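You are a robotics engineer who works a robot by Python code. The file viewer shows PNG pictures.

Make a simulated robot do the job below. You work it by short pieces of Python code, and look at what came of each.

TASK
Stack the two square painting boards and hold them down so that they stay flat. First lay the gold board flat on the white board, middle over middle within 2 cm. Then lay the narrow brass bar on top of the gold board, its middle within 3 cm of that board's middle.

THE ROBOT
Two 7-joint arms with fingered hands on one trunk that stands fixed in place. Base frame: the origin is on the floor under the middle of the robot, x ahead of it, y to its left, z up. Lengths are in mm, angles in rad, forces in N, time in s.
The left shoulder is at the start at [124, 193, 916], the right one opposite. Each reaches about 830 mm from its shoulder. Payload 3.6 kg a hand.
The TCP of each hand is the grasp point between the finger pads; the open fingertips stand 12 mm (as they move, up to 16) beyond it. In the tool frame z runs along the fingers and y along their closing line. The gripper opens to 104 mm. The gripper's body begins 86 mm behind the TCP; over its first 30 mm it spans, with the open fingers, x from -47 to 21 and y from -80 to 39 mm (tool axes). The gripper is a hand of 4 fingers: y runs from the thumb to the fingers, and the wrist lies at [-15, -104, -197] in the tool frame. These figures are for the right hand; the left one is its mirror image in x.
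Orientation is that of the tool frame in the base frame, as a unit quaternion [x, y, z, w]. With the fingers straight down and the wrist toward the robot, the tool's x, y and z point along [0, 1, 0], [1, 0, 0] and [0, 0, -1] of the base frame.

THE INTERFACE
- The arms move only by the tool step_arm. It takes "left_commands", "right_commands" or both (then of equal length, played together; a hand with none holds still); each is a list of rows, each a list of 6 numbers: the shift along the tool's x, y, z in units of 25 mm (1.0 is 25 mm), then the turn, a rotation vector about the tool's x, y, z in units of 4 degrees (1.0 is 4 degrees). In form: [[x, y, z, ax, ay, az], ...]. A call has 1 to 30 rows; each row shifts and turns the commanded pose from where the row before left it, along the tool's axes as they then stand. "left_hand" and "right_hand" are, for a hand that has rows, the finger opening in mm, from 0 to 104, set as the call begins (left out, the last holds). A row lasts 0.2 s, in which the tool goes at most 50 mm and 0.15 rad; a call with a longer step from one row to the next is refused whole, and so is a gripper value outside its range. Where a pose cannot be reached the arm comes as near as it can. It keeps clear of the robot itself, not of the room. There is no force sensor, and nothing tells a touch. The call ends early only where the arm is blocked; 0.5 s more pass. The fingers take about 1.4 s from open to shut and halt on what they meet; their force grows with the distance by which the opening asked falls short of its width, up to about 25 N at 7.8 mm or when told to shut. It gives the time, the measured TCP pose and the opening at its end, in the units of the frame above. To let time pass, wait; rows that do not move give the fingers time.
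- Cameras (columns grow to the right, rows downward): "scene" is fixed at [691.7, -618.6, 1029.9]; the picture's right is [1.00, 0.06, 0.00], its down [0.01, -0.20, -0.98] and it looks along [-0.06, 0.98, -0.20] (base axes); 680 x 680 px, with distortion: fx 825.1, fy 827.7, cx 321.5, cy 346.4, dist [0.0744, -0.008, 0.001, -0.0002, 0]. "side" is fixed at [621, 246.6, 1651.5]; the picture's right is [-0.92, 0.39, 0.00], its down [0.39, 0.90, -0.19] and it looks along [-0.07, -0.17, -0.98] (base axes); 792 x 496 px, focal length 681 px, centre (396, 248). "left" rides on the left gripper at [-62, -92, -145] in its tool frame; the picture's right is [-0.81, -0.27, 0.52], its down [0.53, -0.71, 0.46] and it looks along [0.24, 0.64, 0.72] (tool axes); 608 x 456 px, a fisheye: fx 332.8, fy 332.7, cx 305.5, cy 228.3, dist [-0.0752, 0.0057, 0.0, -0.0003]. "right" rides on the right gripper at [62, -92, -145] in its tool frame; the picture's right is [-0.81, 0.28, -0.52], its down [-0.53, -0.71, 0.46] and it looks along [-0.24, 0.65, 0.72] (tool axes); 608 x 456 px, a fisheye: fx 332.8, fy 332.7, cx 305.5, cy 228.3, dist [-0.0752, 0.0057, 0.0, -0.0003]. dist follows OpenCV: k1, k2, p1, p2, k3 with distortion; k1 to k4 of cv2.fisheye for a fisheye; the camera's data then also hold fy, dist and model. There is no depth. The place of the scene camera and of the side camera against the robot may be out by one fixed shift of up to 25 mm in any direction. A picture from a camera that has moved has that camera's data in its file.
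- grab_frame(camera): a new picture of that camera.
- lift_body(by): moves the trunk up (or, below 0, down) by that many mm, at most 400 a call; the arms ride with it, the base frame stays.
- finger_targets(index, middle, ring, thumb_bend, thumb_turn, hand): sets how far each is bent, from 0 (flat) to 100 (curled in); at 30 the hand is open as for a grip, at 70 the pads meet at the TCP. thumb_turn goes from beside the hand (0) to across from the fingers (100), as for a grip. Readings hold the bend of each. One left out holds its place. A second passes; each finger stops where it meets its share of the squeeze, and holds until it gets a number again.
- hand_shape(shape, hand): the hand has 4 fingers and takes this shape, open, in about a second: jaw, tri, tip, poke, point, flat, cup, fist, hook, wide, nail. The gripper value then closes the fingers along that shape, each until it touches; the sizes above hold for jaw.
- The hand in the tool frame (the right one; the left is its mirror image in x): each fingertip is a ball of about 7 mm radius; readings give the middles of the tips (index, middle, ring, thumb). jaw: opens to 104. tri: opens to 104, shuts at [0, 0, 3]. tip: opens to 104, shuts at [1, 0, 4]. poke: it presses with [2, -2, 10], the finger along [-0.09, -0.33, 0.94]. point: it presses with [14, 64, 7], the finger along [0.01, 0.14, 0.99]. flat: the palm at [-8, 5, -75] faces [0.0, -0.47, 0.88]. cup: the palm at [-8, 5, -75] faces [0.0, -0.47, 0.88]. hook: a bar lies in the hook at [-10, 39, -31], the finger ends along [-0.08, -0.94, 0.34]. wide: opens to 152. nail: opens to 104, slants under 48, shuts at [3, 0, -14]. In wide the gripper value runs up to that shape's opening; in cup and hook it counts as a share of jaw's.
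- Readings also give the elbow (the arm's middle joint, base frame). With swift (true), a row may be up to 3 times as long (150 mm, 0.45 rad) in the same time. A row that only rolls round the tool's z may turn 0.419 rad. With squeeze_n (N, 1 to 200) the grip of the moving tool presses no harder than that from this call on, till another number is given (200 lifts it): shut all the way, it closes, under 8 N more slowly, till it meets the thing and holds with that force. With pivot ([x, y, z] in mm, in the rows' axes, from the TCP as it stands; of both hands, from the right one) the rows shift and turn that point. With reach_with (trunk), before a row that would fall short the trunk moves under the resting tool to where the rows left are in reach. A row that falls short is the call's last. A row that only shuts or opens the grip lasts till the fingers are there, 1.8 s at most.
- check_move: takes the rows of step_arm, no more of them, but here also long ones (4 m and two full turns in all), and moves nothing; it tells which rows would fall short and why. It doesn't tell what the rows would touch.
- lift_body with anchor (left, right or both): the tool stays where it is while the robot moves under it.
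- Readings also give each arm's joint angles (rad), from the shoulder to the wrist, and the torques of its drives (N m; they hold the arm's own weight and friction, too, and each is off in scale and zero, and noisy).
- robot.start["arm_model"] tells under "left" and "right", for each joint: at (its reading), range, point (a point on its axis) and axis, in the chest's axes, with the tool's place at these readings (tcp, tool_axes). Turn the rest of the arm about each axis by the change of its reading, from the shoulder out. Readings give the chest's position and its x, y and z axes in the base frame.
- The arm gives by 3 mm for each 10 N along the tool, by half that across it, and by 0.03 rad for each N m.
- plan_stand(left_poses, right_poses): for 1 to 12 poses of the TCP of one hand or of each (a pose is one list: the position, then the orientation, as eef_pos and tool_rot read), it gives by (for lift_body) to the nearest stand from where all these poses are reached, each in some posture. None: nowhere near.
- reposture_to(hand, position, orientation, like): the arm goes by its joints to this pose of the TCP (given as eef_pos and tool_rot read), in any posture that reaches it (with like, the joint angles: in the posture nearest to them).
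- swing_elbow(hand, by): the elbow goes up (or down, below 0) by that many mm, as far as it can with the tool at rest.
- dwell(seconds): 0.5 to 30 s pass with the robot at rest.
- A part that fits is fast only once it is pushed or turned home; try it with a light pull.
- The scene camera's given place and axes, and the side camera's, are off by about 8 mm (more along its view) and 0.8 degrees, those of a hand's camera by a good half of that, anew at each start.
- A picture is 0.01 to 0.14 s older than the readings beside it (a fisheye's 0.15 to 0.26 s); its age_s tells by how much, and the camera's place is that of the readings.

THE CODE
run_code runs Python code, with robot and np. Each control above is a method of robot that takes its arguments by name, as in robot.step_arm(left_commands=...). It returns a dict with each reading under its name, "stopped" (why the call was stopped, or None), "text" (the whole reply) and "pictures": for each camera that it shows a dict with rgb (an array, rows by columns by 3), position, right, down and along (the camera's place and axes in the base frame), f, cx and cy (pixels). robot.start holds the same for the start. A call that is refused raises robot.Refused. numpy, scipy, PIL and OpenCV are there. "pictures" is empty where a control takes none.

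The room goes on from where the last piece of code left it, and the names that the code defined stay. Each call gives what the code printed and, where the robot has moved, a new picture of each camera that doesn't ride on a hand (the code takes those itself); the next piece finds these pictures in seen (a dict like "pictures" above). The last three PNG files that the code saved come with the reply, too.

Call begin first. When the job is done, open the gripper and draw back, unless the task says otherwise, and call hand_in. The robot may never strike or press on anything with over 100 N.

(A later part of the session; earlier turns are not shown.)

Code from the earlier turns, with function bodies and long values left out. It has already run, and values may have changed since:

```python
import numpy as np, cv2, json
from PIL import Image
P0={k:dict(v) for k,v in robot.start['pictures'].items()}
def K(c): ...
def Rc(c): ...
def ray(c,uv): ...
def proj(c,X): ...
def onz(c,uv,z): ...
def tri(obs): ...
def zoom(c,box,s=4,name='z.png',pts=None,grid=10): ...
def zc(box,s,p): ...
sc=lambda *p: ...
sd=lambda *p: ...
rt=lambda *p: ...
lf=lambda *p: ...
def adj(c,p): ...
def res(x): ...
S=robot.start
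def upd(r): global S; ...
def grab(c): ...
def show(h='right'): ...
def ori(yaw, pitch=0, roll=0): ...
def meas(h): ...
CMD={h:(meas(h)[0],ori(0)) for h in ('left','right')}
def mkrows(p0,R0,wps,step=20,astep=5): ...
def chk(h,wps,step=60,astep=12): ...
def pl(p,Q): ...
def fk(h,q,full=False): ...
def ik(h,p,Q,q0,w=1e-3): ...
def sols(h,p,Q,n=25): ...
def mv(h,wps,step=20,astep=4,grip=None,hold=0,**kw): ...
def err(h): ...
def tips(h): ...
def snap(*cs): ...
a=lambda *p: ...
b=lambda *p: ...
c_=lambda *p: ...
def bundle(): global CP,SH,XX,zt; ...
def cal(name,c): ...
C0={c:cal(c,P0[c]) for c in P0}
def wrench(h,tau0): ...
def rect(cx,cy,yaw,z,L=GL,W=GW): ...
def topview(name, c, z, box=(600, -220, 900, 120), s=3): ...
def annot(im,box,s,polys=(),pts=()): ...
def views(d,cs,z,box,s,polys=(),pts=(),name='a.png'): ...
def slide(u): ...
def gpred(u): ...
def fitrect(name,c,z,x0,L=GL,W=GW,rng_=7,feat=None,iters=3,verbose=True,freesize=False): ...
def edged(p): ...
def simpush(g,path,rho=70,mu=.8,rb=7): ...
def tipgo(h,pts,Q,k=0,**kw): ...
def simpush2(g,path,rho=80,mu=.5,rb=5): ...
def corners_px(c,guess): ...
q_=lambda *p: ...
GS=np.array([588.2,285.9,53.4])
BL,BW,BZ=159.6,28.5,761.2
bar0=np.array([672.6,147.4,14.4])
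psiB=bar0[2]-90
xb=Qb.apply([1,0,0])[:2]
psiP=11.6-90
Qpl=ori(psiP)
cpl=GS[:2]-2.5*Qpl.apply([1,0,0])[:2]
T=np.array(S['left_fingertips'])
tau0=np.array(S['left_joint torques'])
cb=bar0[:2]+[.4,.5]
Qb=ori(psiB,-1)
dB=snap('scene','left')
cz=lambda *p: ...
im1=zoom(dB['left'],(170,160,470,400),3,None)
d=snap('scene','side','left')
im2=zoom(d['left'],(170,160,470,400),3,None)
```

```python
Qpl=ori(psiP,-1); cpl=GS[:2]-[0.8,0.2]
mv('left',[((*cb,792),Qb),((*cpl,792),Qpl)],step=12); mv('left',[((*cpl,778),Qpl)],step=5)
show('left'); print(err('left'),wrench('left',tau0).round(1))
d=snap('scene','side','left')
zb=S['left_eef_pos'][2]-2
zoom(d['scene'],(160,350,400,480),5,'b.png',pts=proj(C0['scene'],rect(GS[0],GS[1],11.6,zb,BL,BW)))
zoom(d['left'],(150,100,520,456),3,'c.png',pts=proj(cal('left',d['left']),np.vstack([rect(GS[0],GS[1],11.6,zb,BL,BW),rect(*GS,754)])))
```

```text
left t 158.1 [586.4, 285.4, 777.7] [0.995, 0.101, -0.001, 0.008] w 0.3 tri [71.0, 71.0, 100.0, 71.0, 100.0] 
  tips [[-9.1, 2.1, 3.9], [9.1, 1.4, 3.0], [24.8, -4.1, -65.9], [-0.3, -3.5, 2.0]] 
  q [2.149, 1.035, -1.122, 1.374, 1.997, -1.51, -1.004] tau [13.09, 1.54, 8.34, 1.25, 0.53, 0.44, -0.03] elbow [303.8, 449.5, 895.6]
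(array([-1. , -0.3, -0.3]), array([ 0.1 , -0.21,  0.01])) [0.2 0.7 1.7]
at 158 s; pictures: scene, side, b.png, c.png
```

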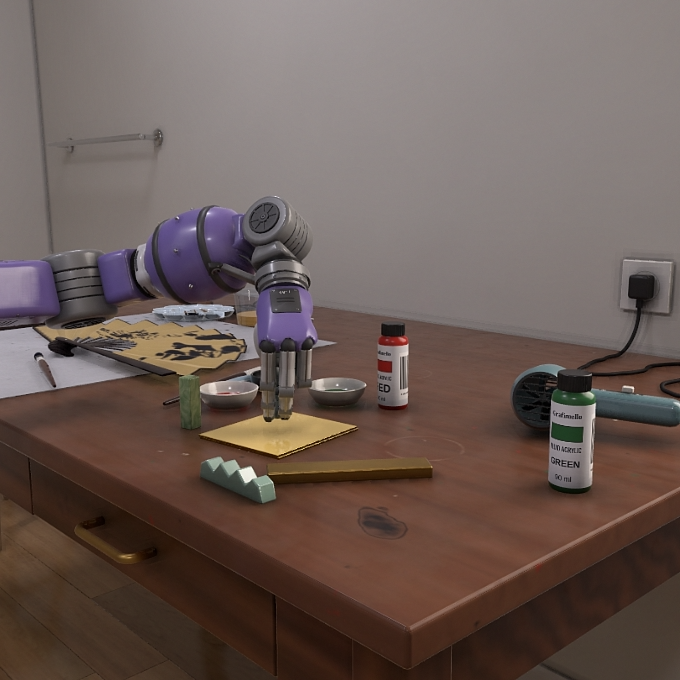

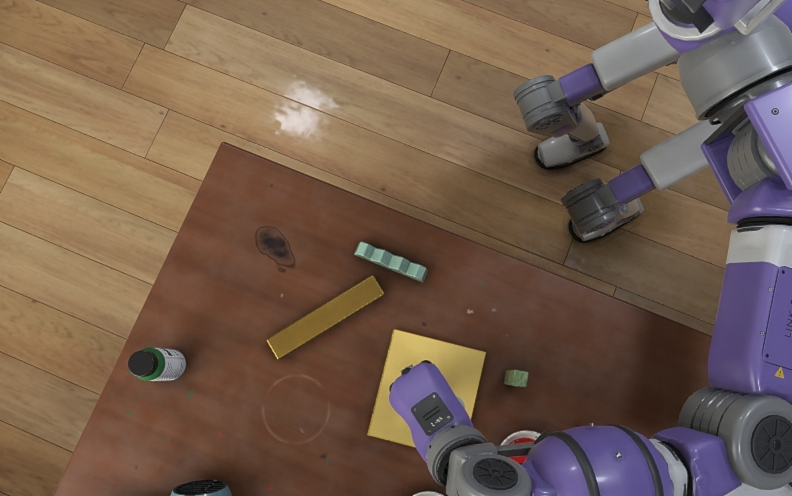

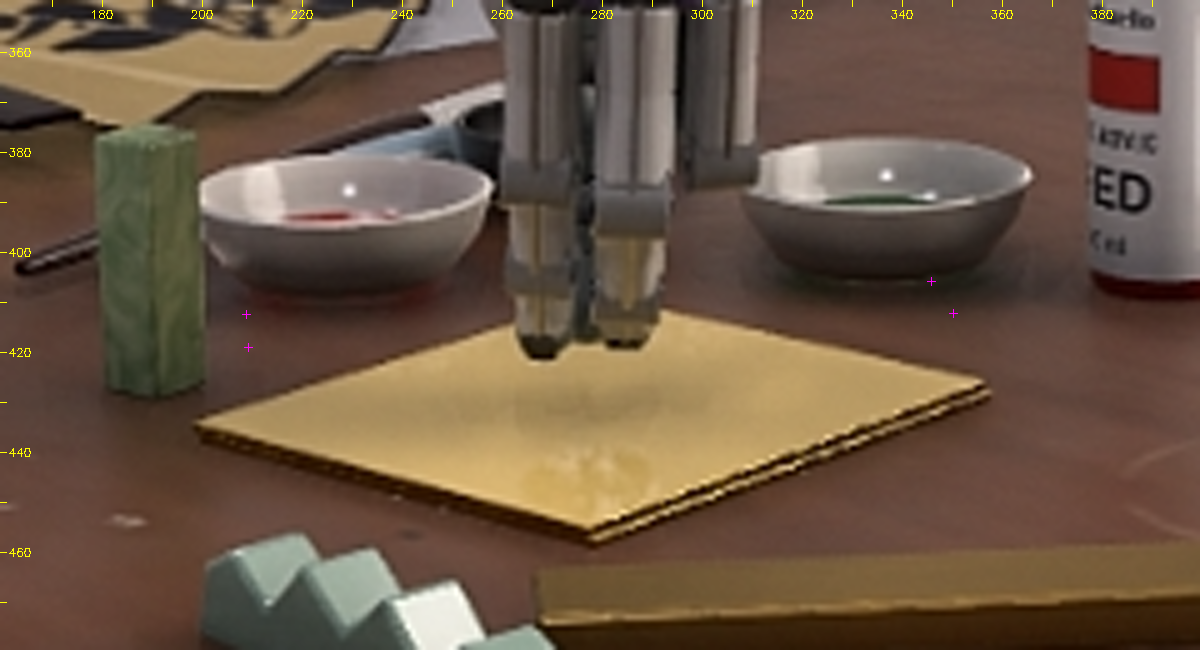

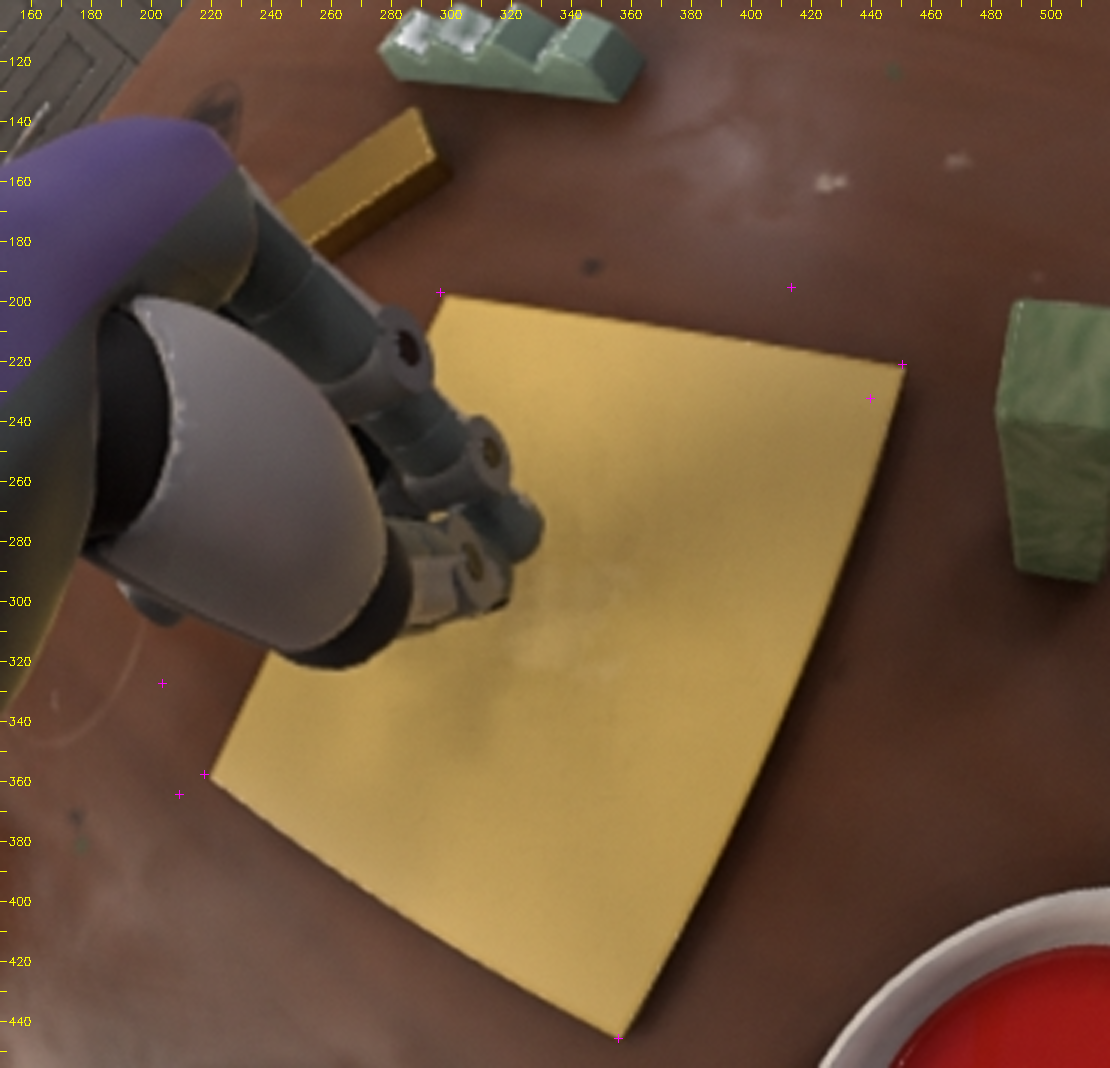

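```python
gs=[fitrect(c,d[c],BZ,(672,146,10),BL,BW,rng_=7) for c in ('side',)]
bar1=gs[0]+[0,.6,0]
psiB=bar1[2]-90; Qb=ori(psiB,-2.5); cb=bar1[:2]+[1,.3]
mv('left',[((*cpl,805),Qpl)],step=10)
mv('left',[((*cb,805),Qb),((*cb,778),Qb)],step=15,grip=40,squeeze_n=200,hold=2); show('left'); print(err('left'),tips('left').round(1).tolist())
d=snap('scene','side','left')
gs=[fitrect(c,d[c],BZ,bar1,BL,BW,rng_=4) for c in ('side','left')]
views(d,['side','left'],BZ,(560,60,800,260),3,[rect(*bar1,BZ,BL,BW)],tips('left'))
zoom(d['scene'],(255,420,445,500),7,'b.png',pts=proj(C0['scene'],np.vstack([rect(*bar1,BZ,BL,BW),rect(*bar1,750.2,BL,BW)[:2]])))
```

```text
side [671.2 146.4   9.1 159.6  28.5] n [30 30 30 30] mad 0.25
left t 162.3 [670.1, 148.0, 776.4] [0.997, 0.078, 0.002, 0.022] w 38.3 tri [54.0, 55.0, 95.0, 56.0, 100.0] 
  tips [[-9.7, 27.3, 3.6], [8.8, 27.3, 5.0], [25.3, -6.9, -55.8], [0.2, -27.9, 2.9]] 
  q [2.234, 0.593, -1.183, 1.038, 1.909, -1.443, -0.976] tau [17.88, -0.53, 7.31, 1.51, 0.5, 0.32, -0.01] elbow [398.4, 347.5, 901.9]
(array([-2.1,  0.7, -1.6]), array([-0.03,  0.03,  0.1 ])) [[664.8, 119.4, 774.0], [683.1, 122.2, 772.6], [693.6, 161.2, 831.9], [666.0, 175.4, 772.3]]
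side [671.4 146.7   8.8 159.6  28.5] n [ 6  2  8 30] mad 0.23
left [671.  146.2   9.4 159.6  28.5] n [10 30 12 29] mad 0.26
at 162 s; pictures: scene, side, a.png, b.png
```

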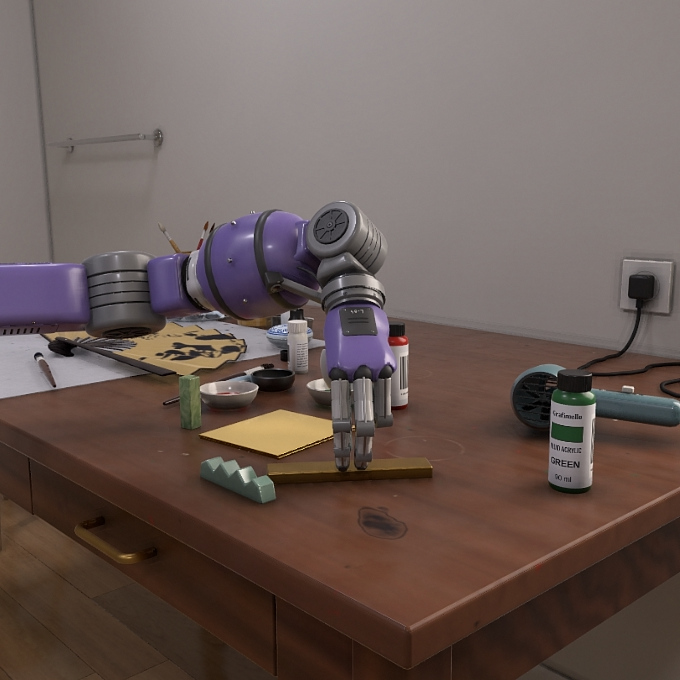

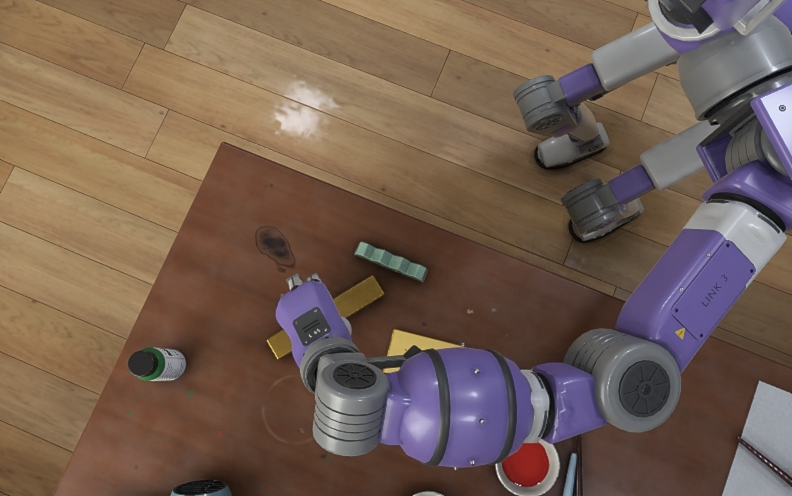

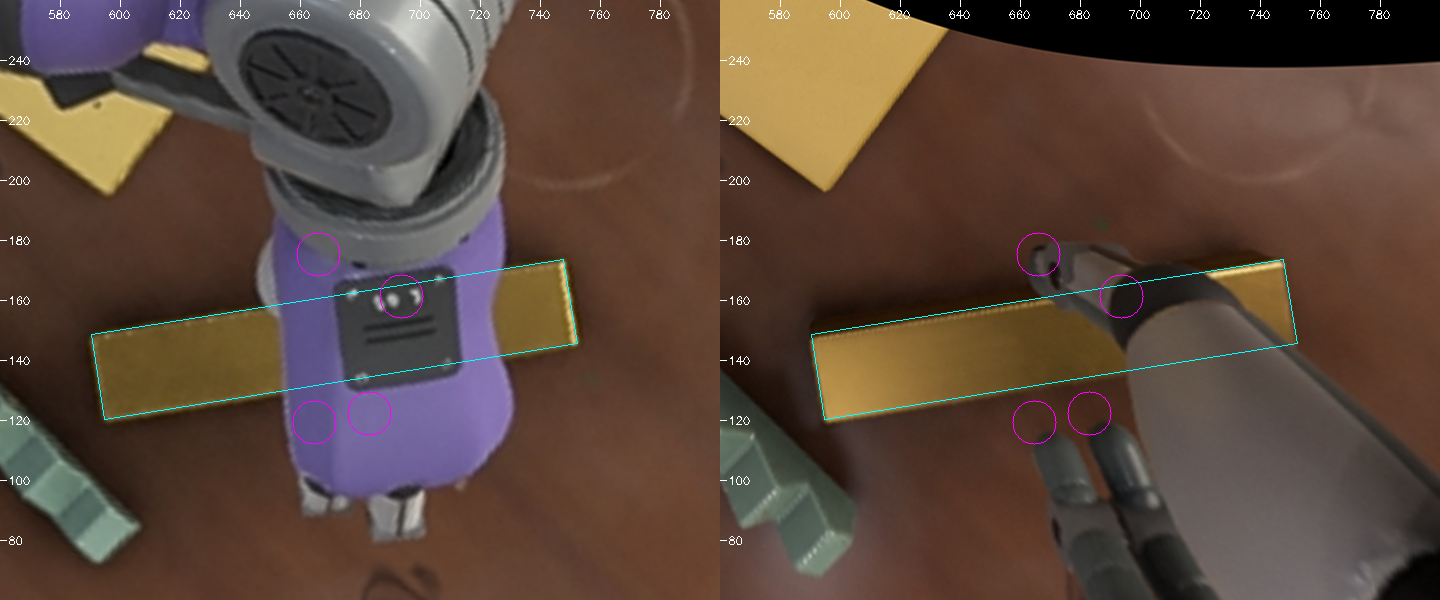

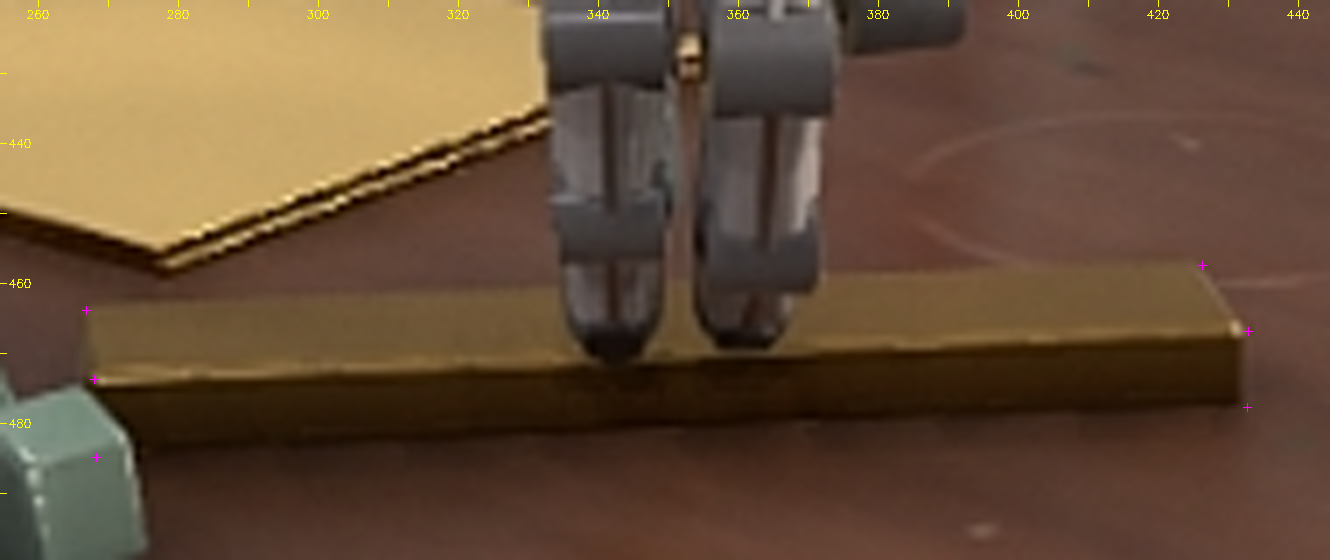

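```python
cb=np.array([672.3,146.3])
mv('left',[((*cb,769),Qb)],step=4); tau0=np.array(S['left_joint torques'])
for z in (764,761,759,757,755.5):
    mv('left',[((*cb,z),Qb)],step=2.5); f=wrench('left',tau0); e=err('left'); print(z,e,f.round(1),tips('left')[[0,1,3]].round(1).tolist())
    if f[2]>6: break
zg=z
mv('left',[CMD['left']],grip=0,hold=6,squeeze_n=18); show('left'); print(err('left'),wrench('left',tau0).round(1),tips('left')[[0,1,3]].round(1).tolist())
dB=snap('scene','left'); im1=zoom(dB['left'],(170,160,470,400),3,None)
def track(c0,c1,pts):
    g0,g1=[cv2.cvtColor(np.ascontiguousarray(c['rgb']),cv2.COLOR_RGB2GRAY) for c in (c0,c1)]
    p=np.array(pts,np.float32).reshape(-1,1,2)
    return (cv2.cornerSubPix(g1,p.copy(),(5,5),(-1,-1),(3,40,.01))-cv2.cornerSubPix(g0,p.copy(),(5,5),(-1,-1),(3,40,.01))).reshape(-1,2).astype(float).round(2).tolist()
kb=proj(cal('left',dB['left']),rect(*bar1,BZ,BL,BW))[[1,2,3]]; print(kb.round())
mv('left',[((*cb,766.5),Qb)],step=2.5)
for i in range(4):
    c=grab('left'); print(S['t'],track(dB['left'],c,kb),S['left_grip_width'],S['left_eef_pos'],wrench('left',tau0).round(1),S['left_fingertips'])
    if i<3: upd(robot.dwell(seconds=1))
d=snap('scene','side','left')
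im2=zoom(d['left'],(170,160,470,400),3,None,pts=kb)
Image.fromarray(np.hstack([im1,im2])).save('c.png')
Image.fromarray(np.vstack([zoom(x['scene'],(255,430,445,500),7,None,pts=proj(C0['scene'],np.vstack([rect(*bar1,BZ,BL,BW),rect(*bar1,750.2,BL,BW)[:2]]))) for x in (dB,d)])).save('b.png')
```

```text
764 (array([-0.2, -0.3, -0.3]), array([-0.03,  0.03,  0.1 ])) [-0.   0.3  0.7] [[666.8, 117.4, 761.3], [685.1, 120.2, 759.9], [668.0, 173.4, 759.6]]
761 (array([-1.6,  1.6,  2.4]), array([-0.03,  0.03,  0.1 ])) [0.2 0.4 3.9] [[665.4, 119.3, 761.0], [683.7, 122.1, 759.6], [666.6, 175.3, 759.3]]
759 (array([0. , 0.8, 2.8]), array([0.2 , 0.04, 0.22])) [-0.7  1.9  6.3] [[666.9, 118.5, 759.3], [685.2, 121.3, 757.9], [668.4, 174.4, 759.7]]
left t 168.1 [671.2, 146.2, 762.9] [0.997, 0.079, 0.004, 0.019] w 22.5 tri [61.0, 62.0, 100.0, 61.0, 100.0] 
  tips [[-9.1, 18.2, 4.0], [8.8, 18.8, 2.8], [25.0, -4.8, -65.2], [0.1, -20.5, 2.6]] 
  q [2.21, 0.59, -1.183, 1.037, 1.894, -1.428, -0.988] tau [13.68, -2.13, 5.33, 2.33, 0.56, 0.61, -0.04] elbow [397.6, 342.4, 893.8]
(array([-1.1, -0.1,  3.9]), array([ 0.29,  0.29, -0.  ])) [-0.7  4.8  7.2] [[665.1, 126.7, 759.6], [682.9, 128.9, 760.9], [668.1, 166.3, 759.5]]
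[[418. 190.]
 [445. 226.]
 [214. 362.]]
169.1 [[0.22, 0.16], [0.37, 0.07], [-0.57, -0.5]] 22.7 [671.5, 145.6, 764.5] [-0.   0.3 -4.5] [[-8.9, 19.2, 4.1], [8.3, 18.9, 4.5], [25.0, -4.8, -65.2], [0.1, -20.5, 2.6]]
170.1 [[0.61, 0.66], [0.04, 0.97], [-0.75, -0.54]] 22.7 [671.7, 145.7, 765.0] [ 0.   0.  -4.5] [[-8.9, 19.2, 4.1], [8.3, 18.9, 4.5], [25.0, -4.8, -65.2], [0.1, -20.5, 2.6]]
171.1 [[0.55, 0.7], [0.05, 0.95], [-0.74, -0.54]] 22.7 [671.7, 145.6, 765.0] [-0.   0.1 -4.6] [[-8.9, 19.2, 4.1], [8.3, 18.9, 4.5], [25.0, -4.8, -65.2], [0.1, -20.5, 2.6]]
172.1 [[0.57, 0.72], [0.04, 0.95], [-0.76, -0.54]] 22.7 [671.7, 145.6, 764.9] [ 0.2  0.  -4.4] [[-8.9, 19.2, 4.1], [8.3, 18.9, 4.5], [25.0, -4.8, -65.2], [0.1, -20.5, 2.6]]
at 172 s; pictures: scene, side, c.png, b.png
```

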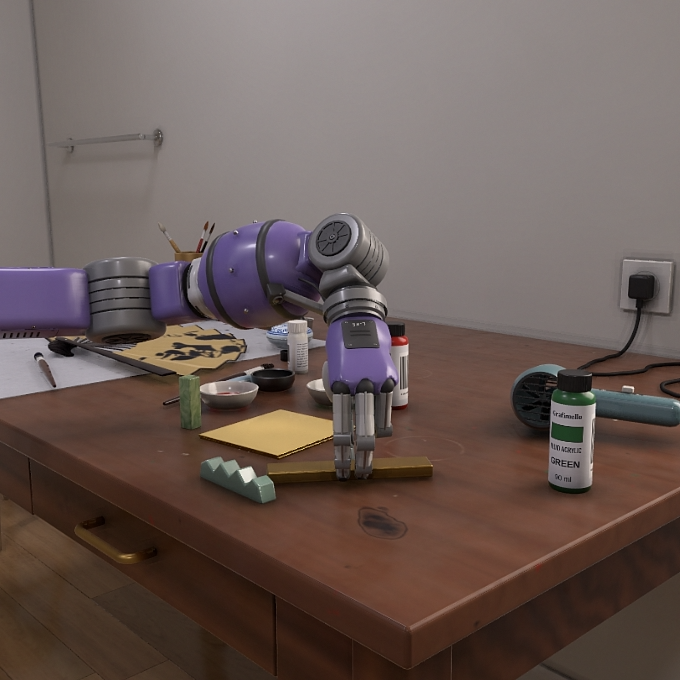

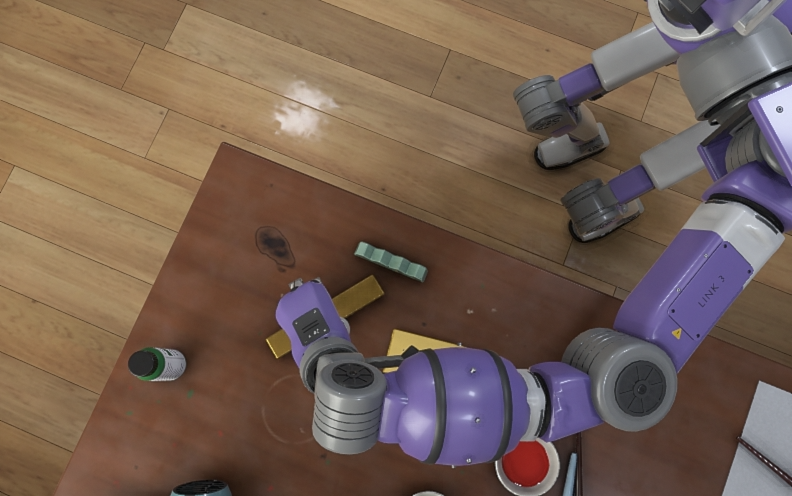

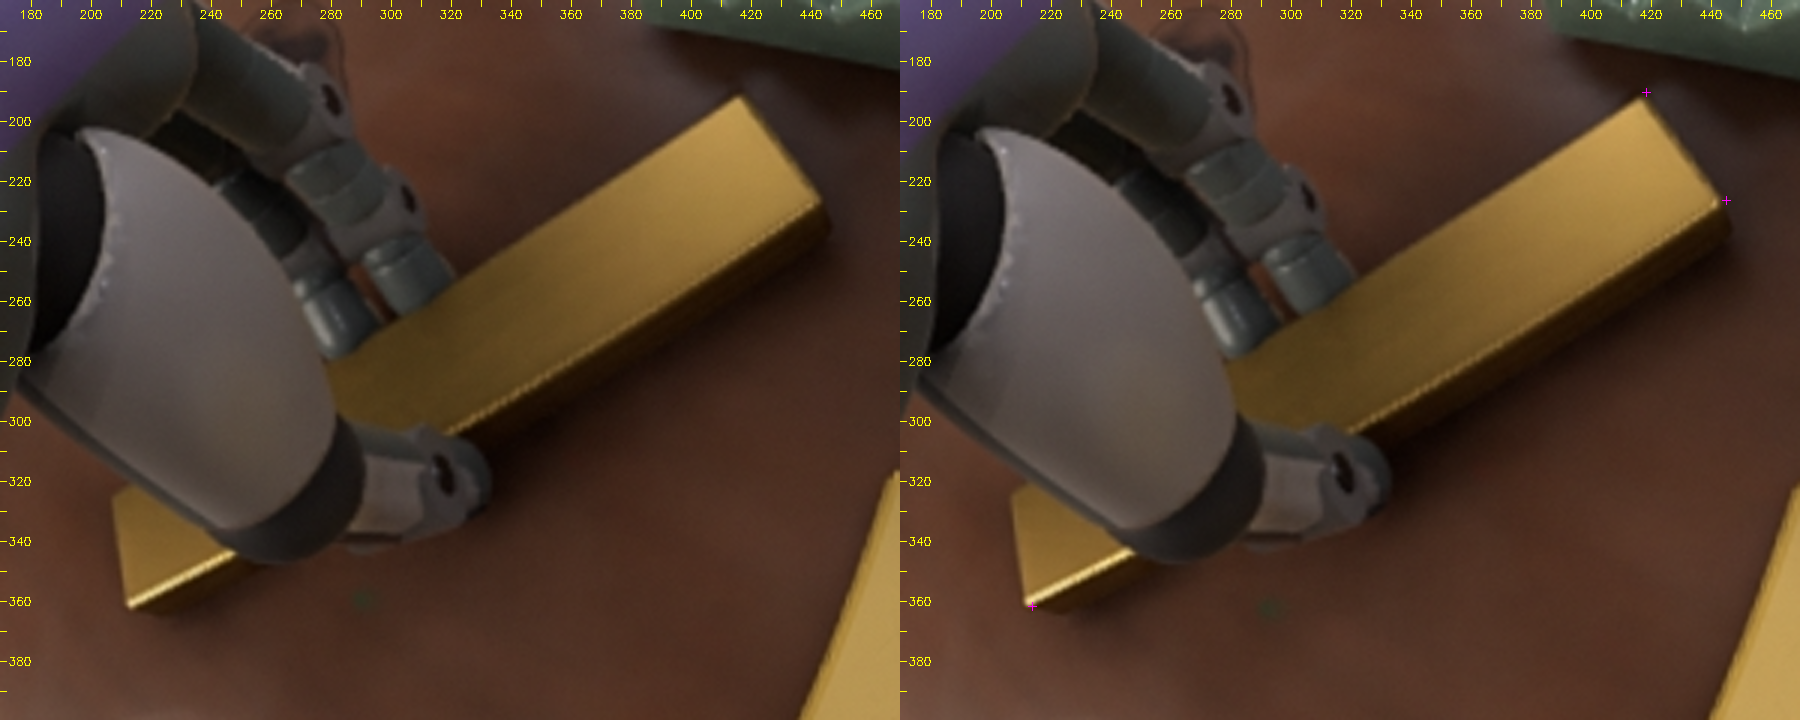

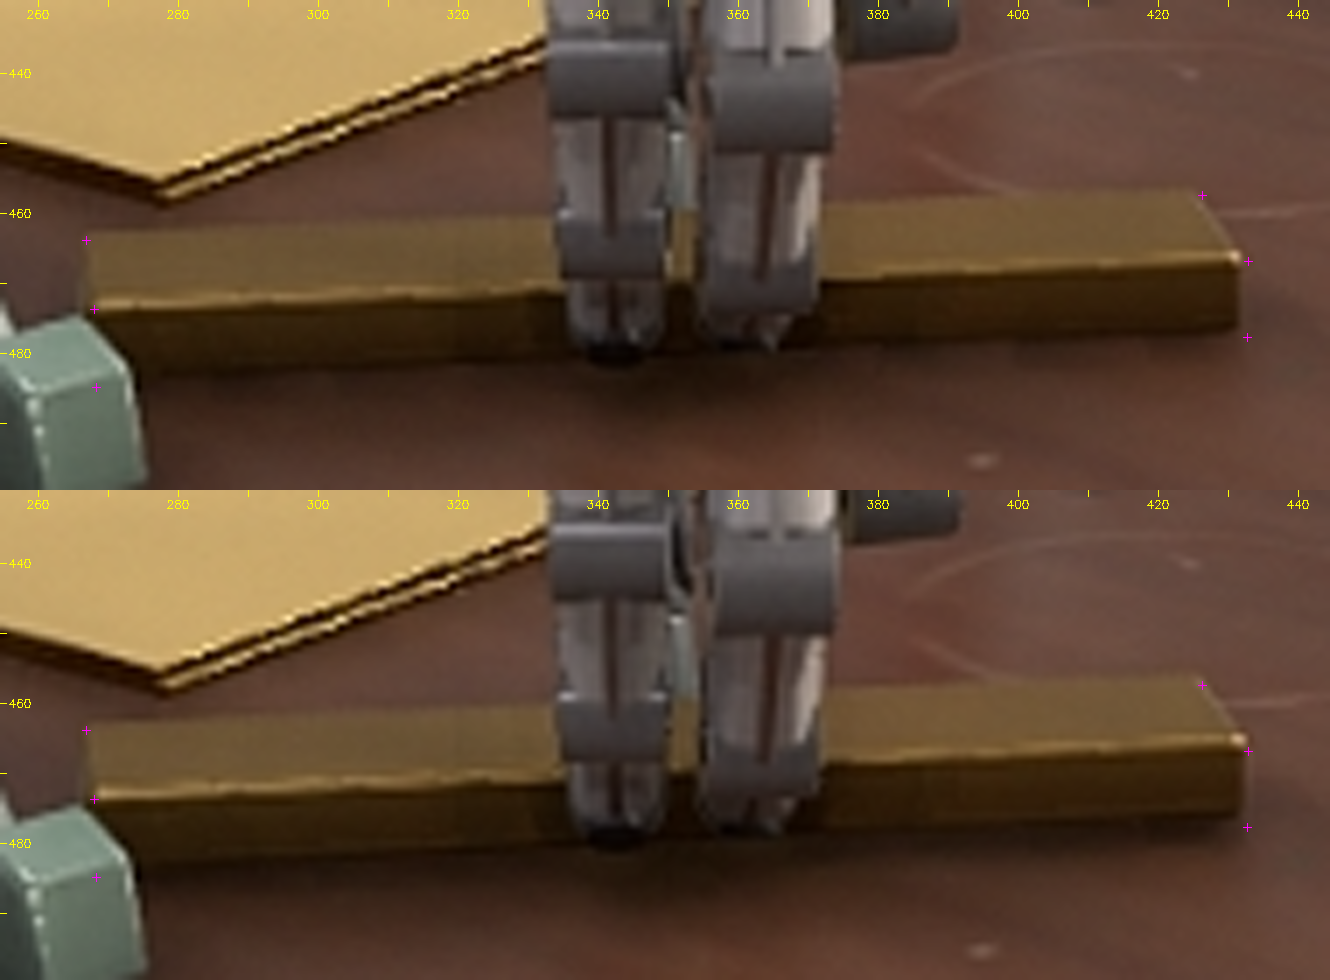

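```python
def barcheck():
    c=grab('left'); t=track(dB['left'],c,kb)
    print(S['t'],t,'w',S['left_grip_width'],S['left_eef_pos'],'F',wrench('left',tau0).round(1))
    return S['left_grip_width']>19 and np.abs(t).max()<3.5
for pt in [(*cb,768),(cb[0]-3,cb[1]+8,768.5),(cb[0]-8,cb[1]+22,769)]:
    mv('left',[(pt,Qb)],step=3)
    if not barcheck(): break
show('left')
d=snap('scene','side','left')
im2=zoom(d['left'],(170,160,470,400),3,None,pts=kb)
Image.fromarray(np.hstack([im1,im2])).save('c.png')
zoom(d['scene'],(190,400,445,500),5,'b.png')
```

```text
172.5 [[0.52, 0.76], [0.06, 1.05], [-0.74, -0.59]] w 22.7 [672.4, 146.3, 765.8] F [ 0.1 -0.2 -4.4]
173.5 [[0.67, 0.73], [0.05, 0.93], [-0.73, -0.56]] w 22.7 [668.7, 153.5, 768.1] F [ 0.3 -0.5 -5. ]
174.7 [[0.61, 0.73], [0.08, 0.97], [-0.73, -0.54]] w 22.7 [665.0, 168.8, 767.4] F [ 0.4  0.4 -4.7]
left t 174.7 [665.0, 168.8, 767.4] [0.997, 0.078, 0.002, 0.021] w 22.7 tri [61.0, 61.0, 100.0, 61.0, 100.0] 
  tips [[-8.9, 19.2, 4.1], [8.3, 18.9, 4.5], [25.0, -4.8, -65.2], [0.1, -20.5, 2.6]] 
  q [2.217, 0.646, -1.196, 1.063, 1.932, -1.44, -1.009] tau [19.88, -0.47, 9.34, 2.19, 1.01, 0.57, -0.01] elbow [390.7, 358.1, 898.9]
at 175 s; pictures: scene, side, c.png, b.png
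```

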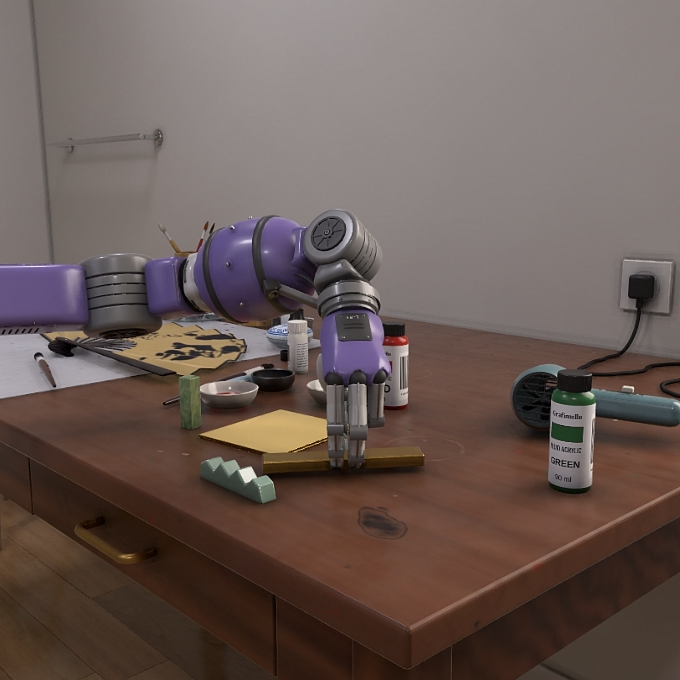

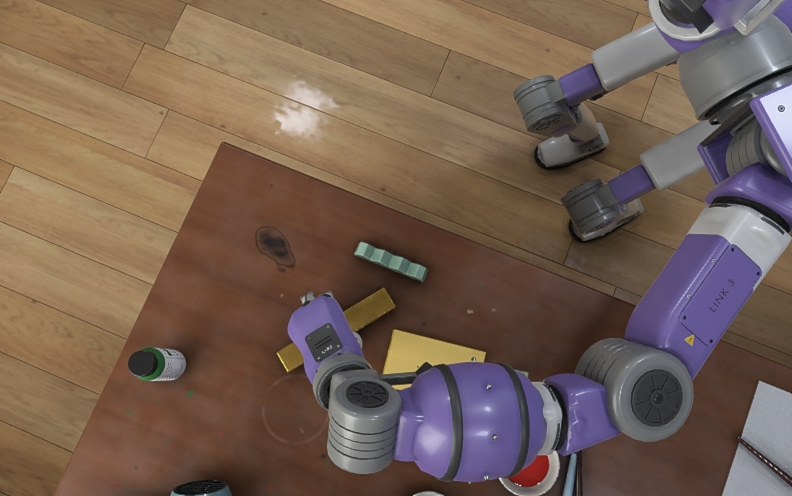

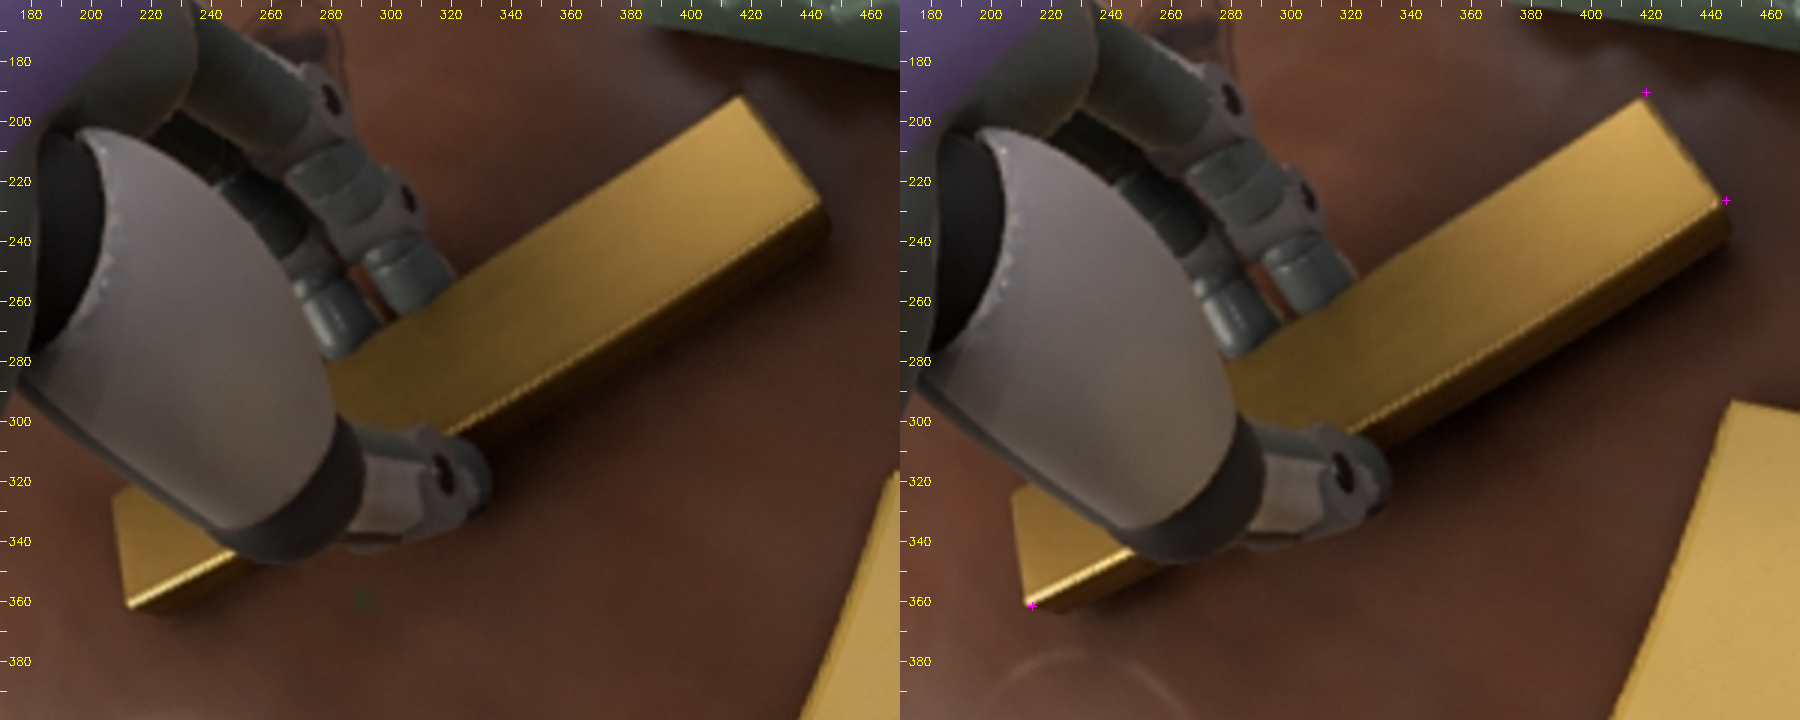

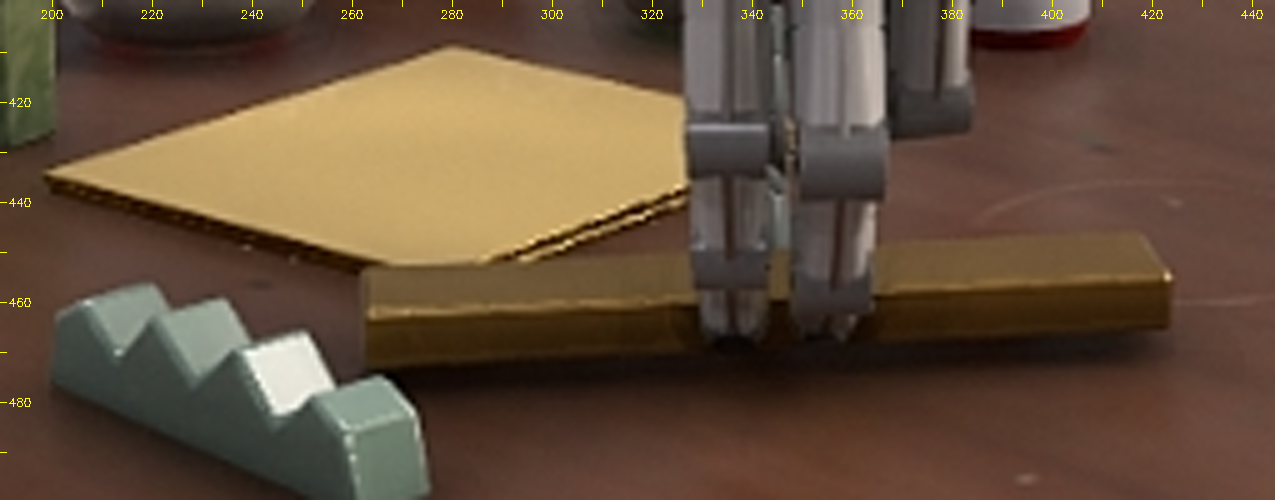

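```python
Qpl=ori(psiP,-2.5); pS=np.r_[CMD['left'][0][:2],775.]; pE=np.r_[GS[:2]+[.8,-.5],775.]
mv('left',[(pS,Qb)],step=2); ok=barcheck()
for u in np.linspace(0,1,6)[1:]:
    if not ok: break
    mv('left',[(pS+(pE-pS)*u,ori(psiB+(psiP-psiB)*u,-2.5))],step=3.5); ok=barcheck()
show('left'); print(ok,err('left'))
d=snap('scene','side','left')
zb=S['left_eef_pos'][2]-2
zoom(d['scene'],(160,350,400,480),5,'b.png',pts=proj(C0['scene'],rect(GS[0],GS[1],11.6,zb,BL,BW)))
zoom(d['left'],(150,100,520,456),3,'c.png',pts=proj(cal('left',d['left']),np.vstack([rect(GS[0],GS[1],11.6,zb,BL,BW),rect(*GS,754)])))
```

```text
175.7 [[0.79, 0.78], [0.02, 0.91], [-0.75, -0.58]] w 22.7 [664.6, 168.4, 775.2] F [-0.3  0.2 -4.2]
177.9 [[0.66, 1.02], [0.08, 0.88], [-0.76, -0.57]] w 22.7 [648.8, 191.0, 775.2] F [ 0.2 -0.6 -4.5]
179.8 [[0.66, 0.94], [-0.02, 0.71], [-0.74, -0.55]] w 22.7 [633.6, 214.6, 774.5] F [ 0.3  0.1 -3.8]
181.9 [[0.65, 0.86], [-0.05, 0.74], [-0.69, -0.5]] w 22.8 [619.1, 237.7, 773.0] F [ 0.3 -0.4 -3.9]
183.9 [[-1.09, -0.9], [-0.3, -2.21], [0.56, 1.55]] w 22.7 [604.0, 262.6, 772.7] F [ 0.   0.1 -3.3]
185.9 [[-1.35, -0.22], [-0.53, -1.57], [0.39, 0.78]] w 22.4 [590.3, 286.6, 773.0] F [ 0.2  0.4 -2.4]
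left t 185.9 [590.3, 286.6, 773.0] [0.995, 0.1, 0.003, 0.022] w 22.4 tri [61.0, 61.0, 100.0, 61.0, 100.0] 
  tips [[-8.9, 19.2, 4.1], [8.9, 19.0, 3.9], [25.4, -4.6, -66.1], [0.7, -21.5, 3.2]] 
  q [2.142, 1.038, -1.122, 1.358, 2.018, -1.494, -1.031] tau [15.18, 0.64, 9.63, 1.12, 0.96, 0.53, 0.03] elbow [303.9, 449.5, 893.3]
True (array([ 1.3,  1.2, -2. ]), array([-0.04,  0.08,  0.12]))
at 186 s; pictures: scene, side, b.png, c.png
```

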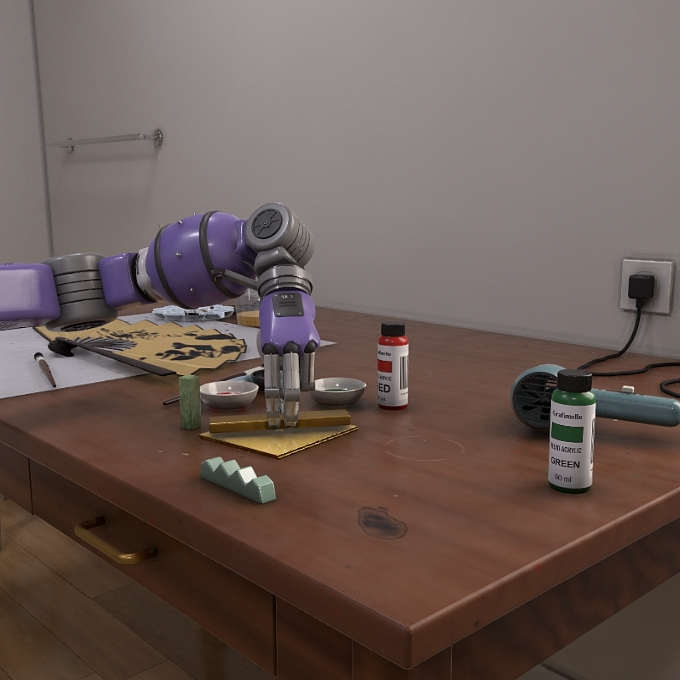

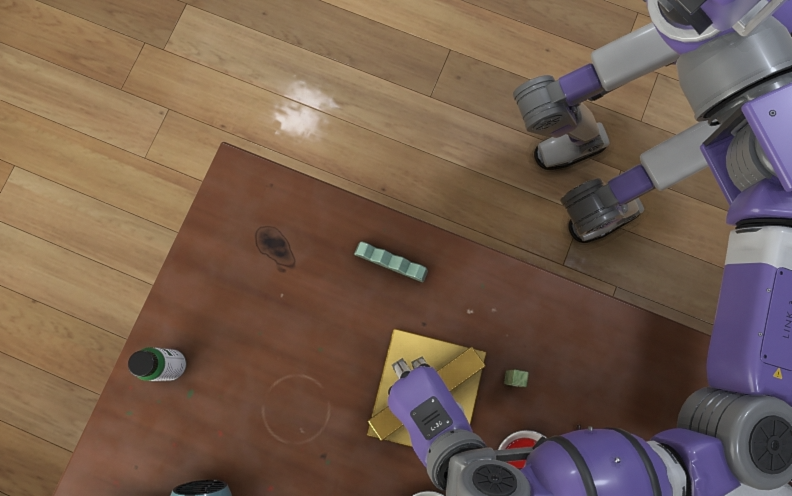

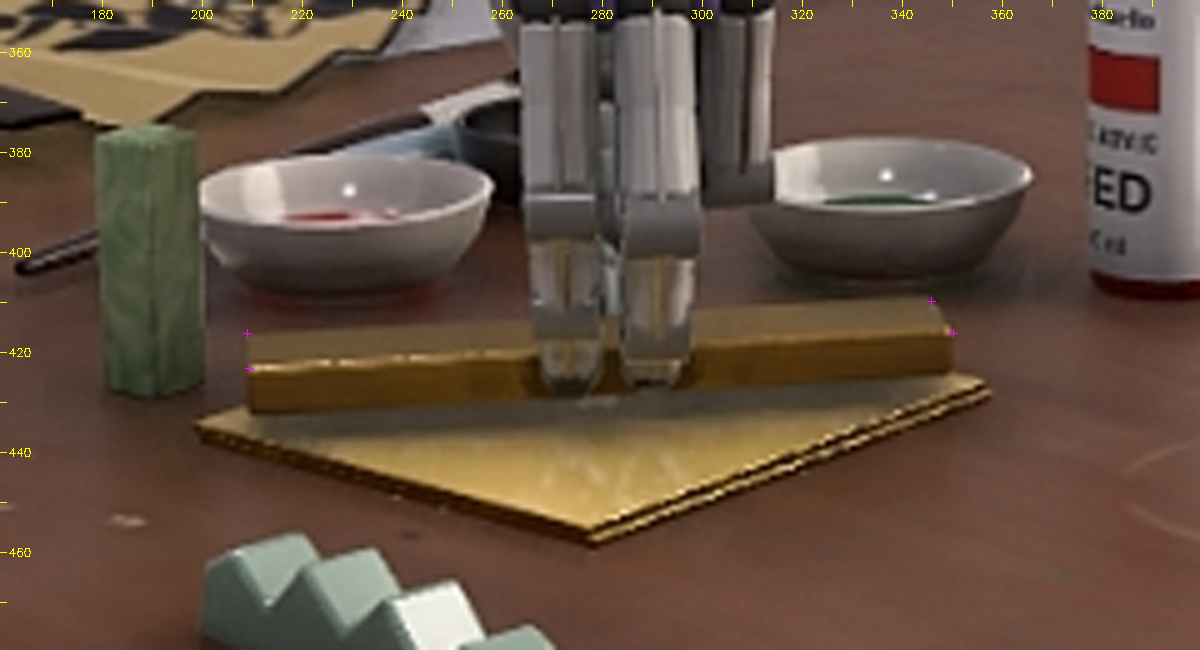

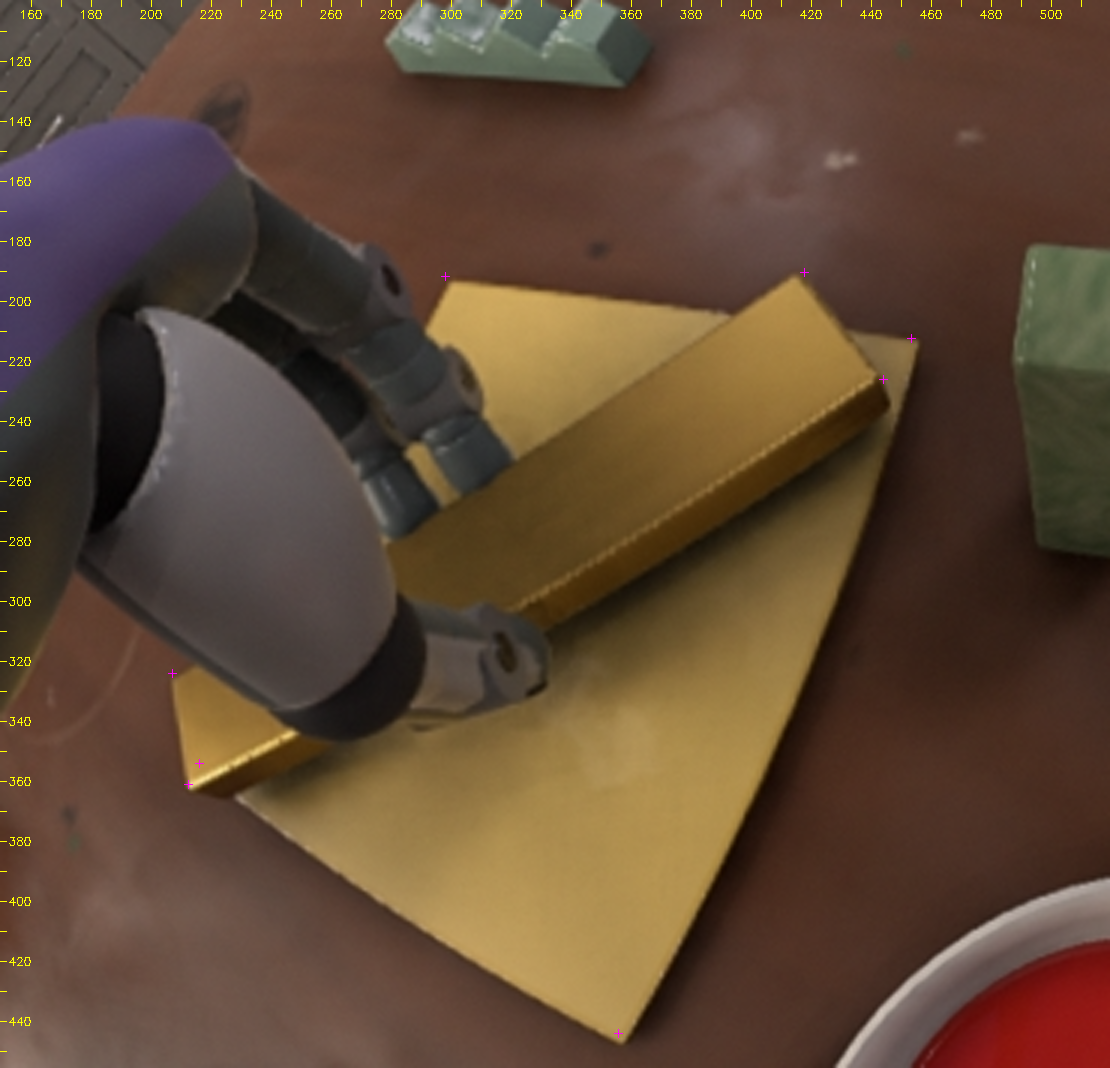

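```python
tauH=np.array(S['left_joint torques'])
for z in (771,769,767.5,766,765):
    mv('left',[((*pE[:2],z),Qpl)],step=1.5); f=wrench('left',tauH); print(z,err('left'),f.round(1),S['left_grip_width'])
    if f[2]>3.5: break
mv('left',[CMD['left']],grip=32,hold=3); print(S['left_grip_width'],wrench('left',tauH).round(1))
mv('left',[((*pE[:2],z+2),Qpl)],grip=48,hold=3); print(S['left_grip_width'])
d=snap('scene'); im1=zoom(d['scene'],(160,360,400,480),5,None)
mv('left',[((*pE[:2],790),Qpl)],step=4); mv('left',[((*pE[:2],880),Qpl)],step=15)
d=snap('scene','side','left'); im2=zoom(d['scene'],(160,360,400,480),5,None)
Image.fromarray(np.vstack([im1,im2])).save('b.png'); Image.fromarray(d['left']['rgb']).save('c.png')
chk('left',[((480,290,960),ori(-30)),((400,330,1000),ori(-5))],step=30,astep=6)
```

```text
771 (array([ 0.4, -0.5, -2.4]), array([-0.04,  0.08,  0.12])) [ 0.1 -1.   0.3] 22.4
769 (array([-0.1, -1.3, -1. ]), array([-0.04,  0.08,  0.12])) [0.5 0.1 3.1] 22.4
767.5 (array([-0.1, -1.3,  0.4]), array([-0.05,  0.2 ,  0.13])) [0.3 0.3 6.1] 22.4
31.9 [ 0.6 -1.5  7.6]
49.9
14 rows: every row is in reach
left fingertips at the last pose, as now bent (base frame): [[430.0, 318.0, 994.0], [432.0, 336.0, 994.0], [395.0, 355.0, 1054.0], [368.0, 333.0, 995.0]]
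at 194 s; pictures: scene, side, b.png, c.png
```

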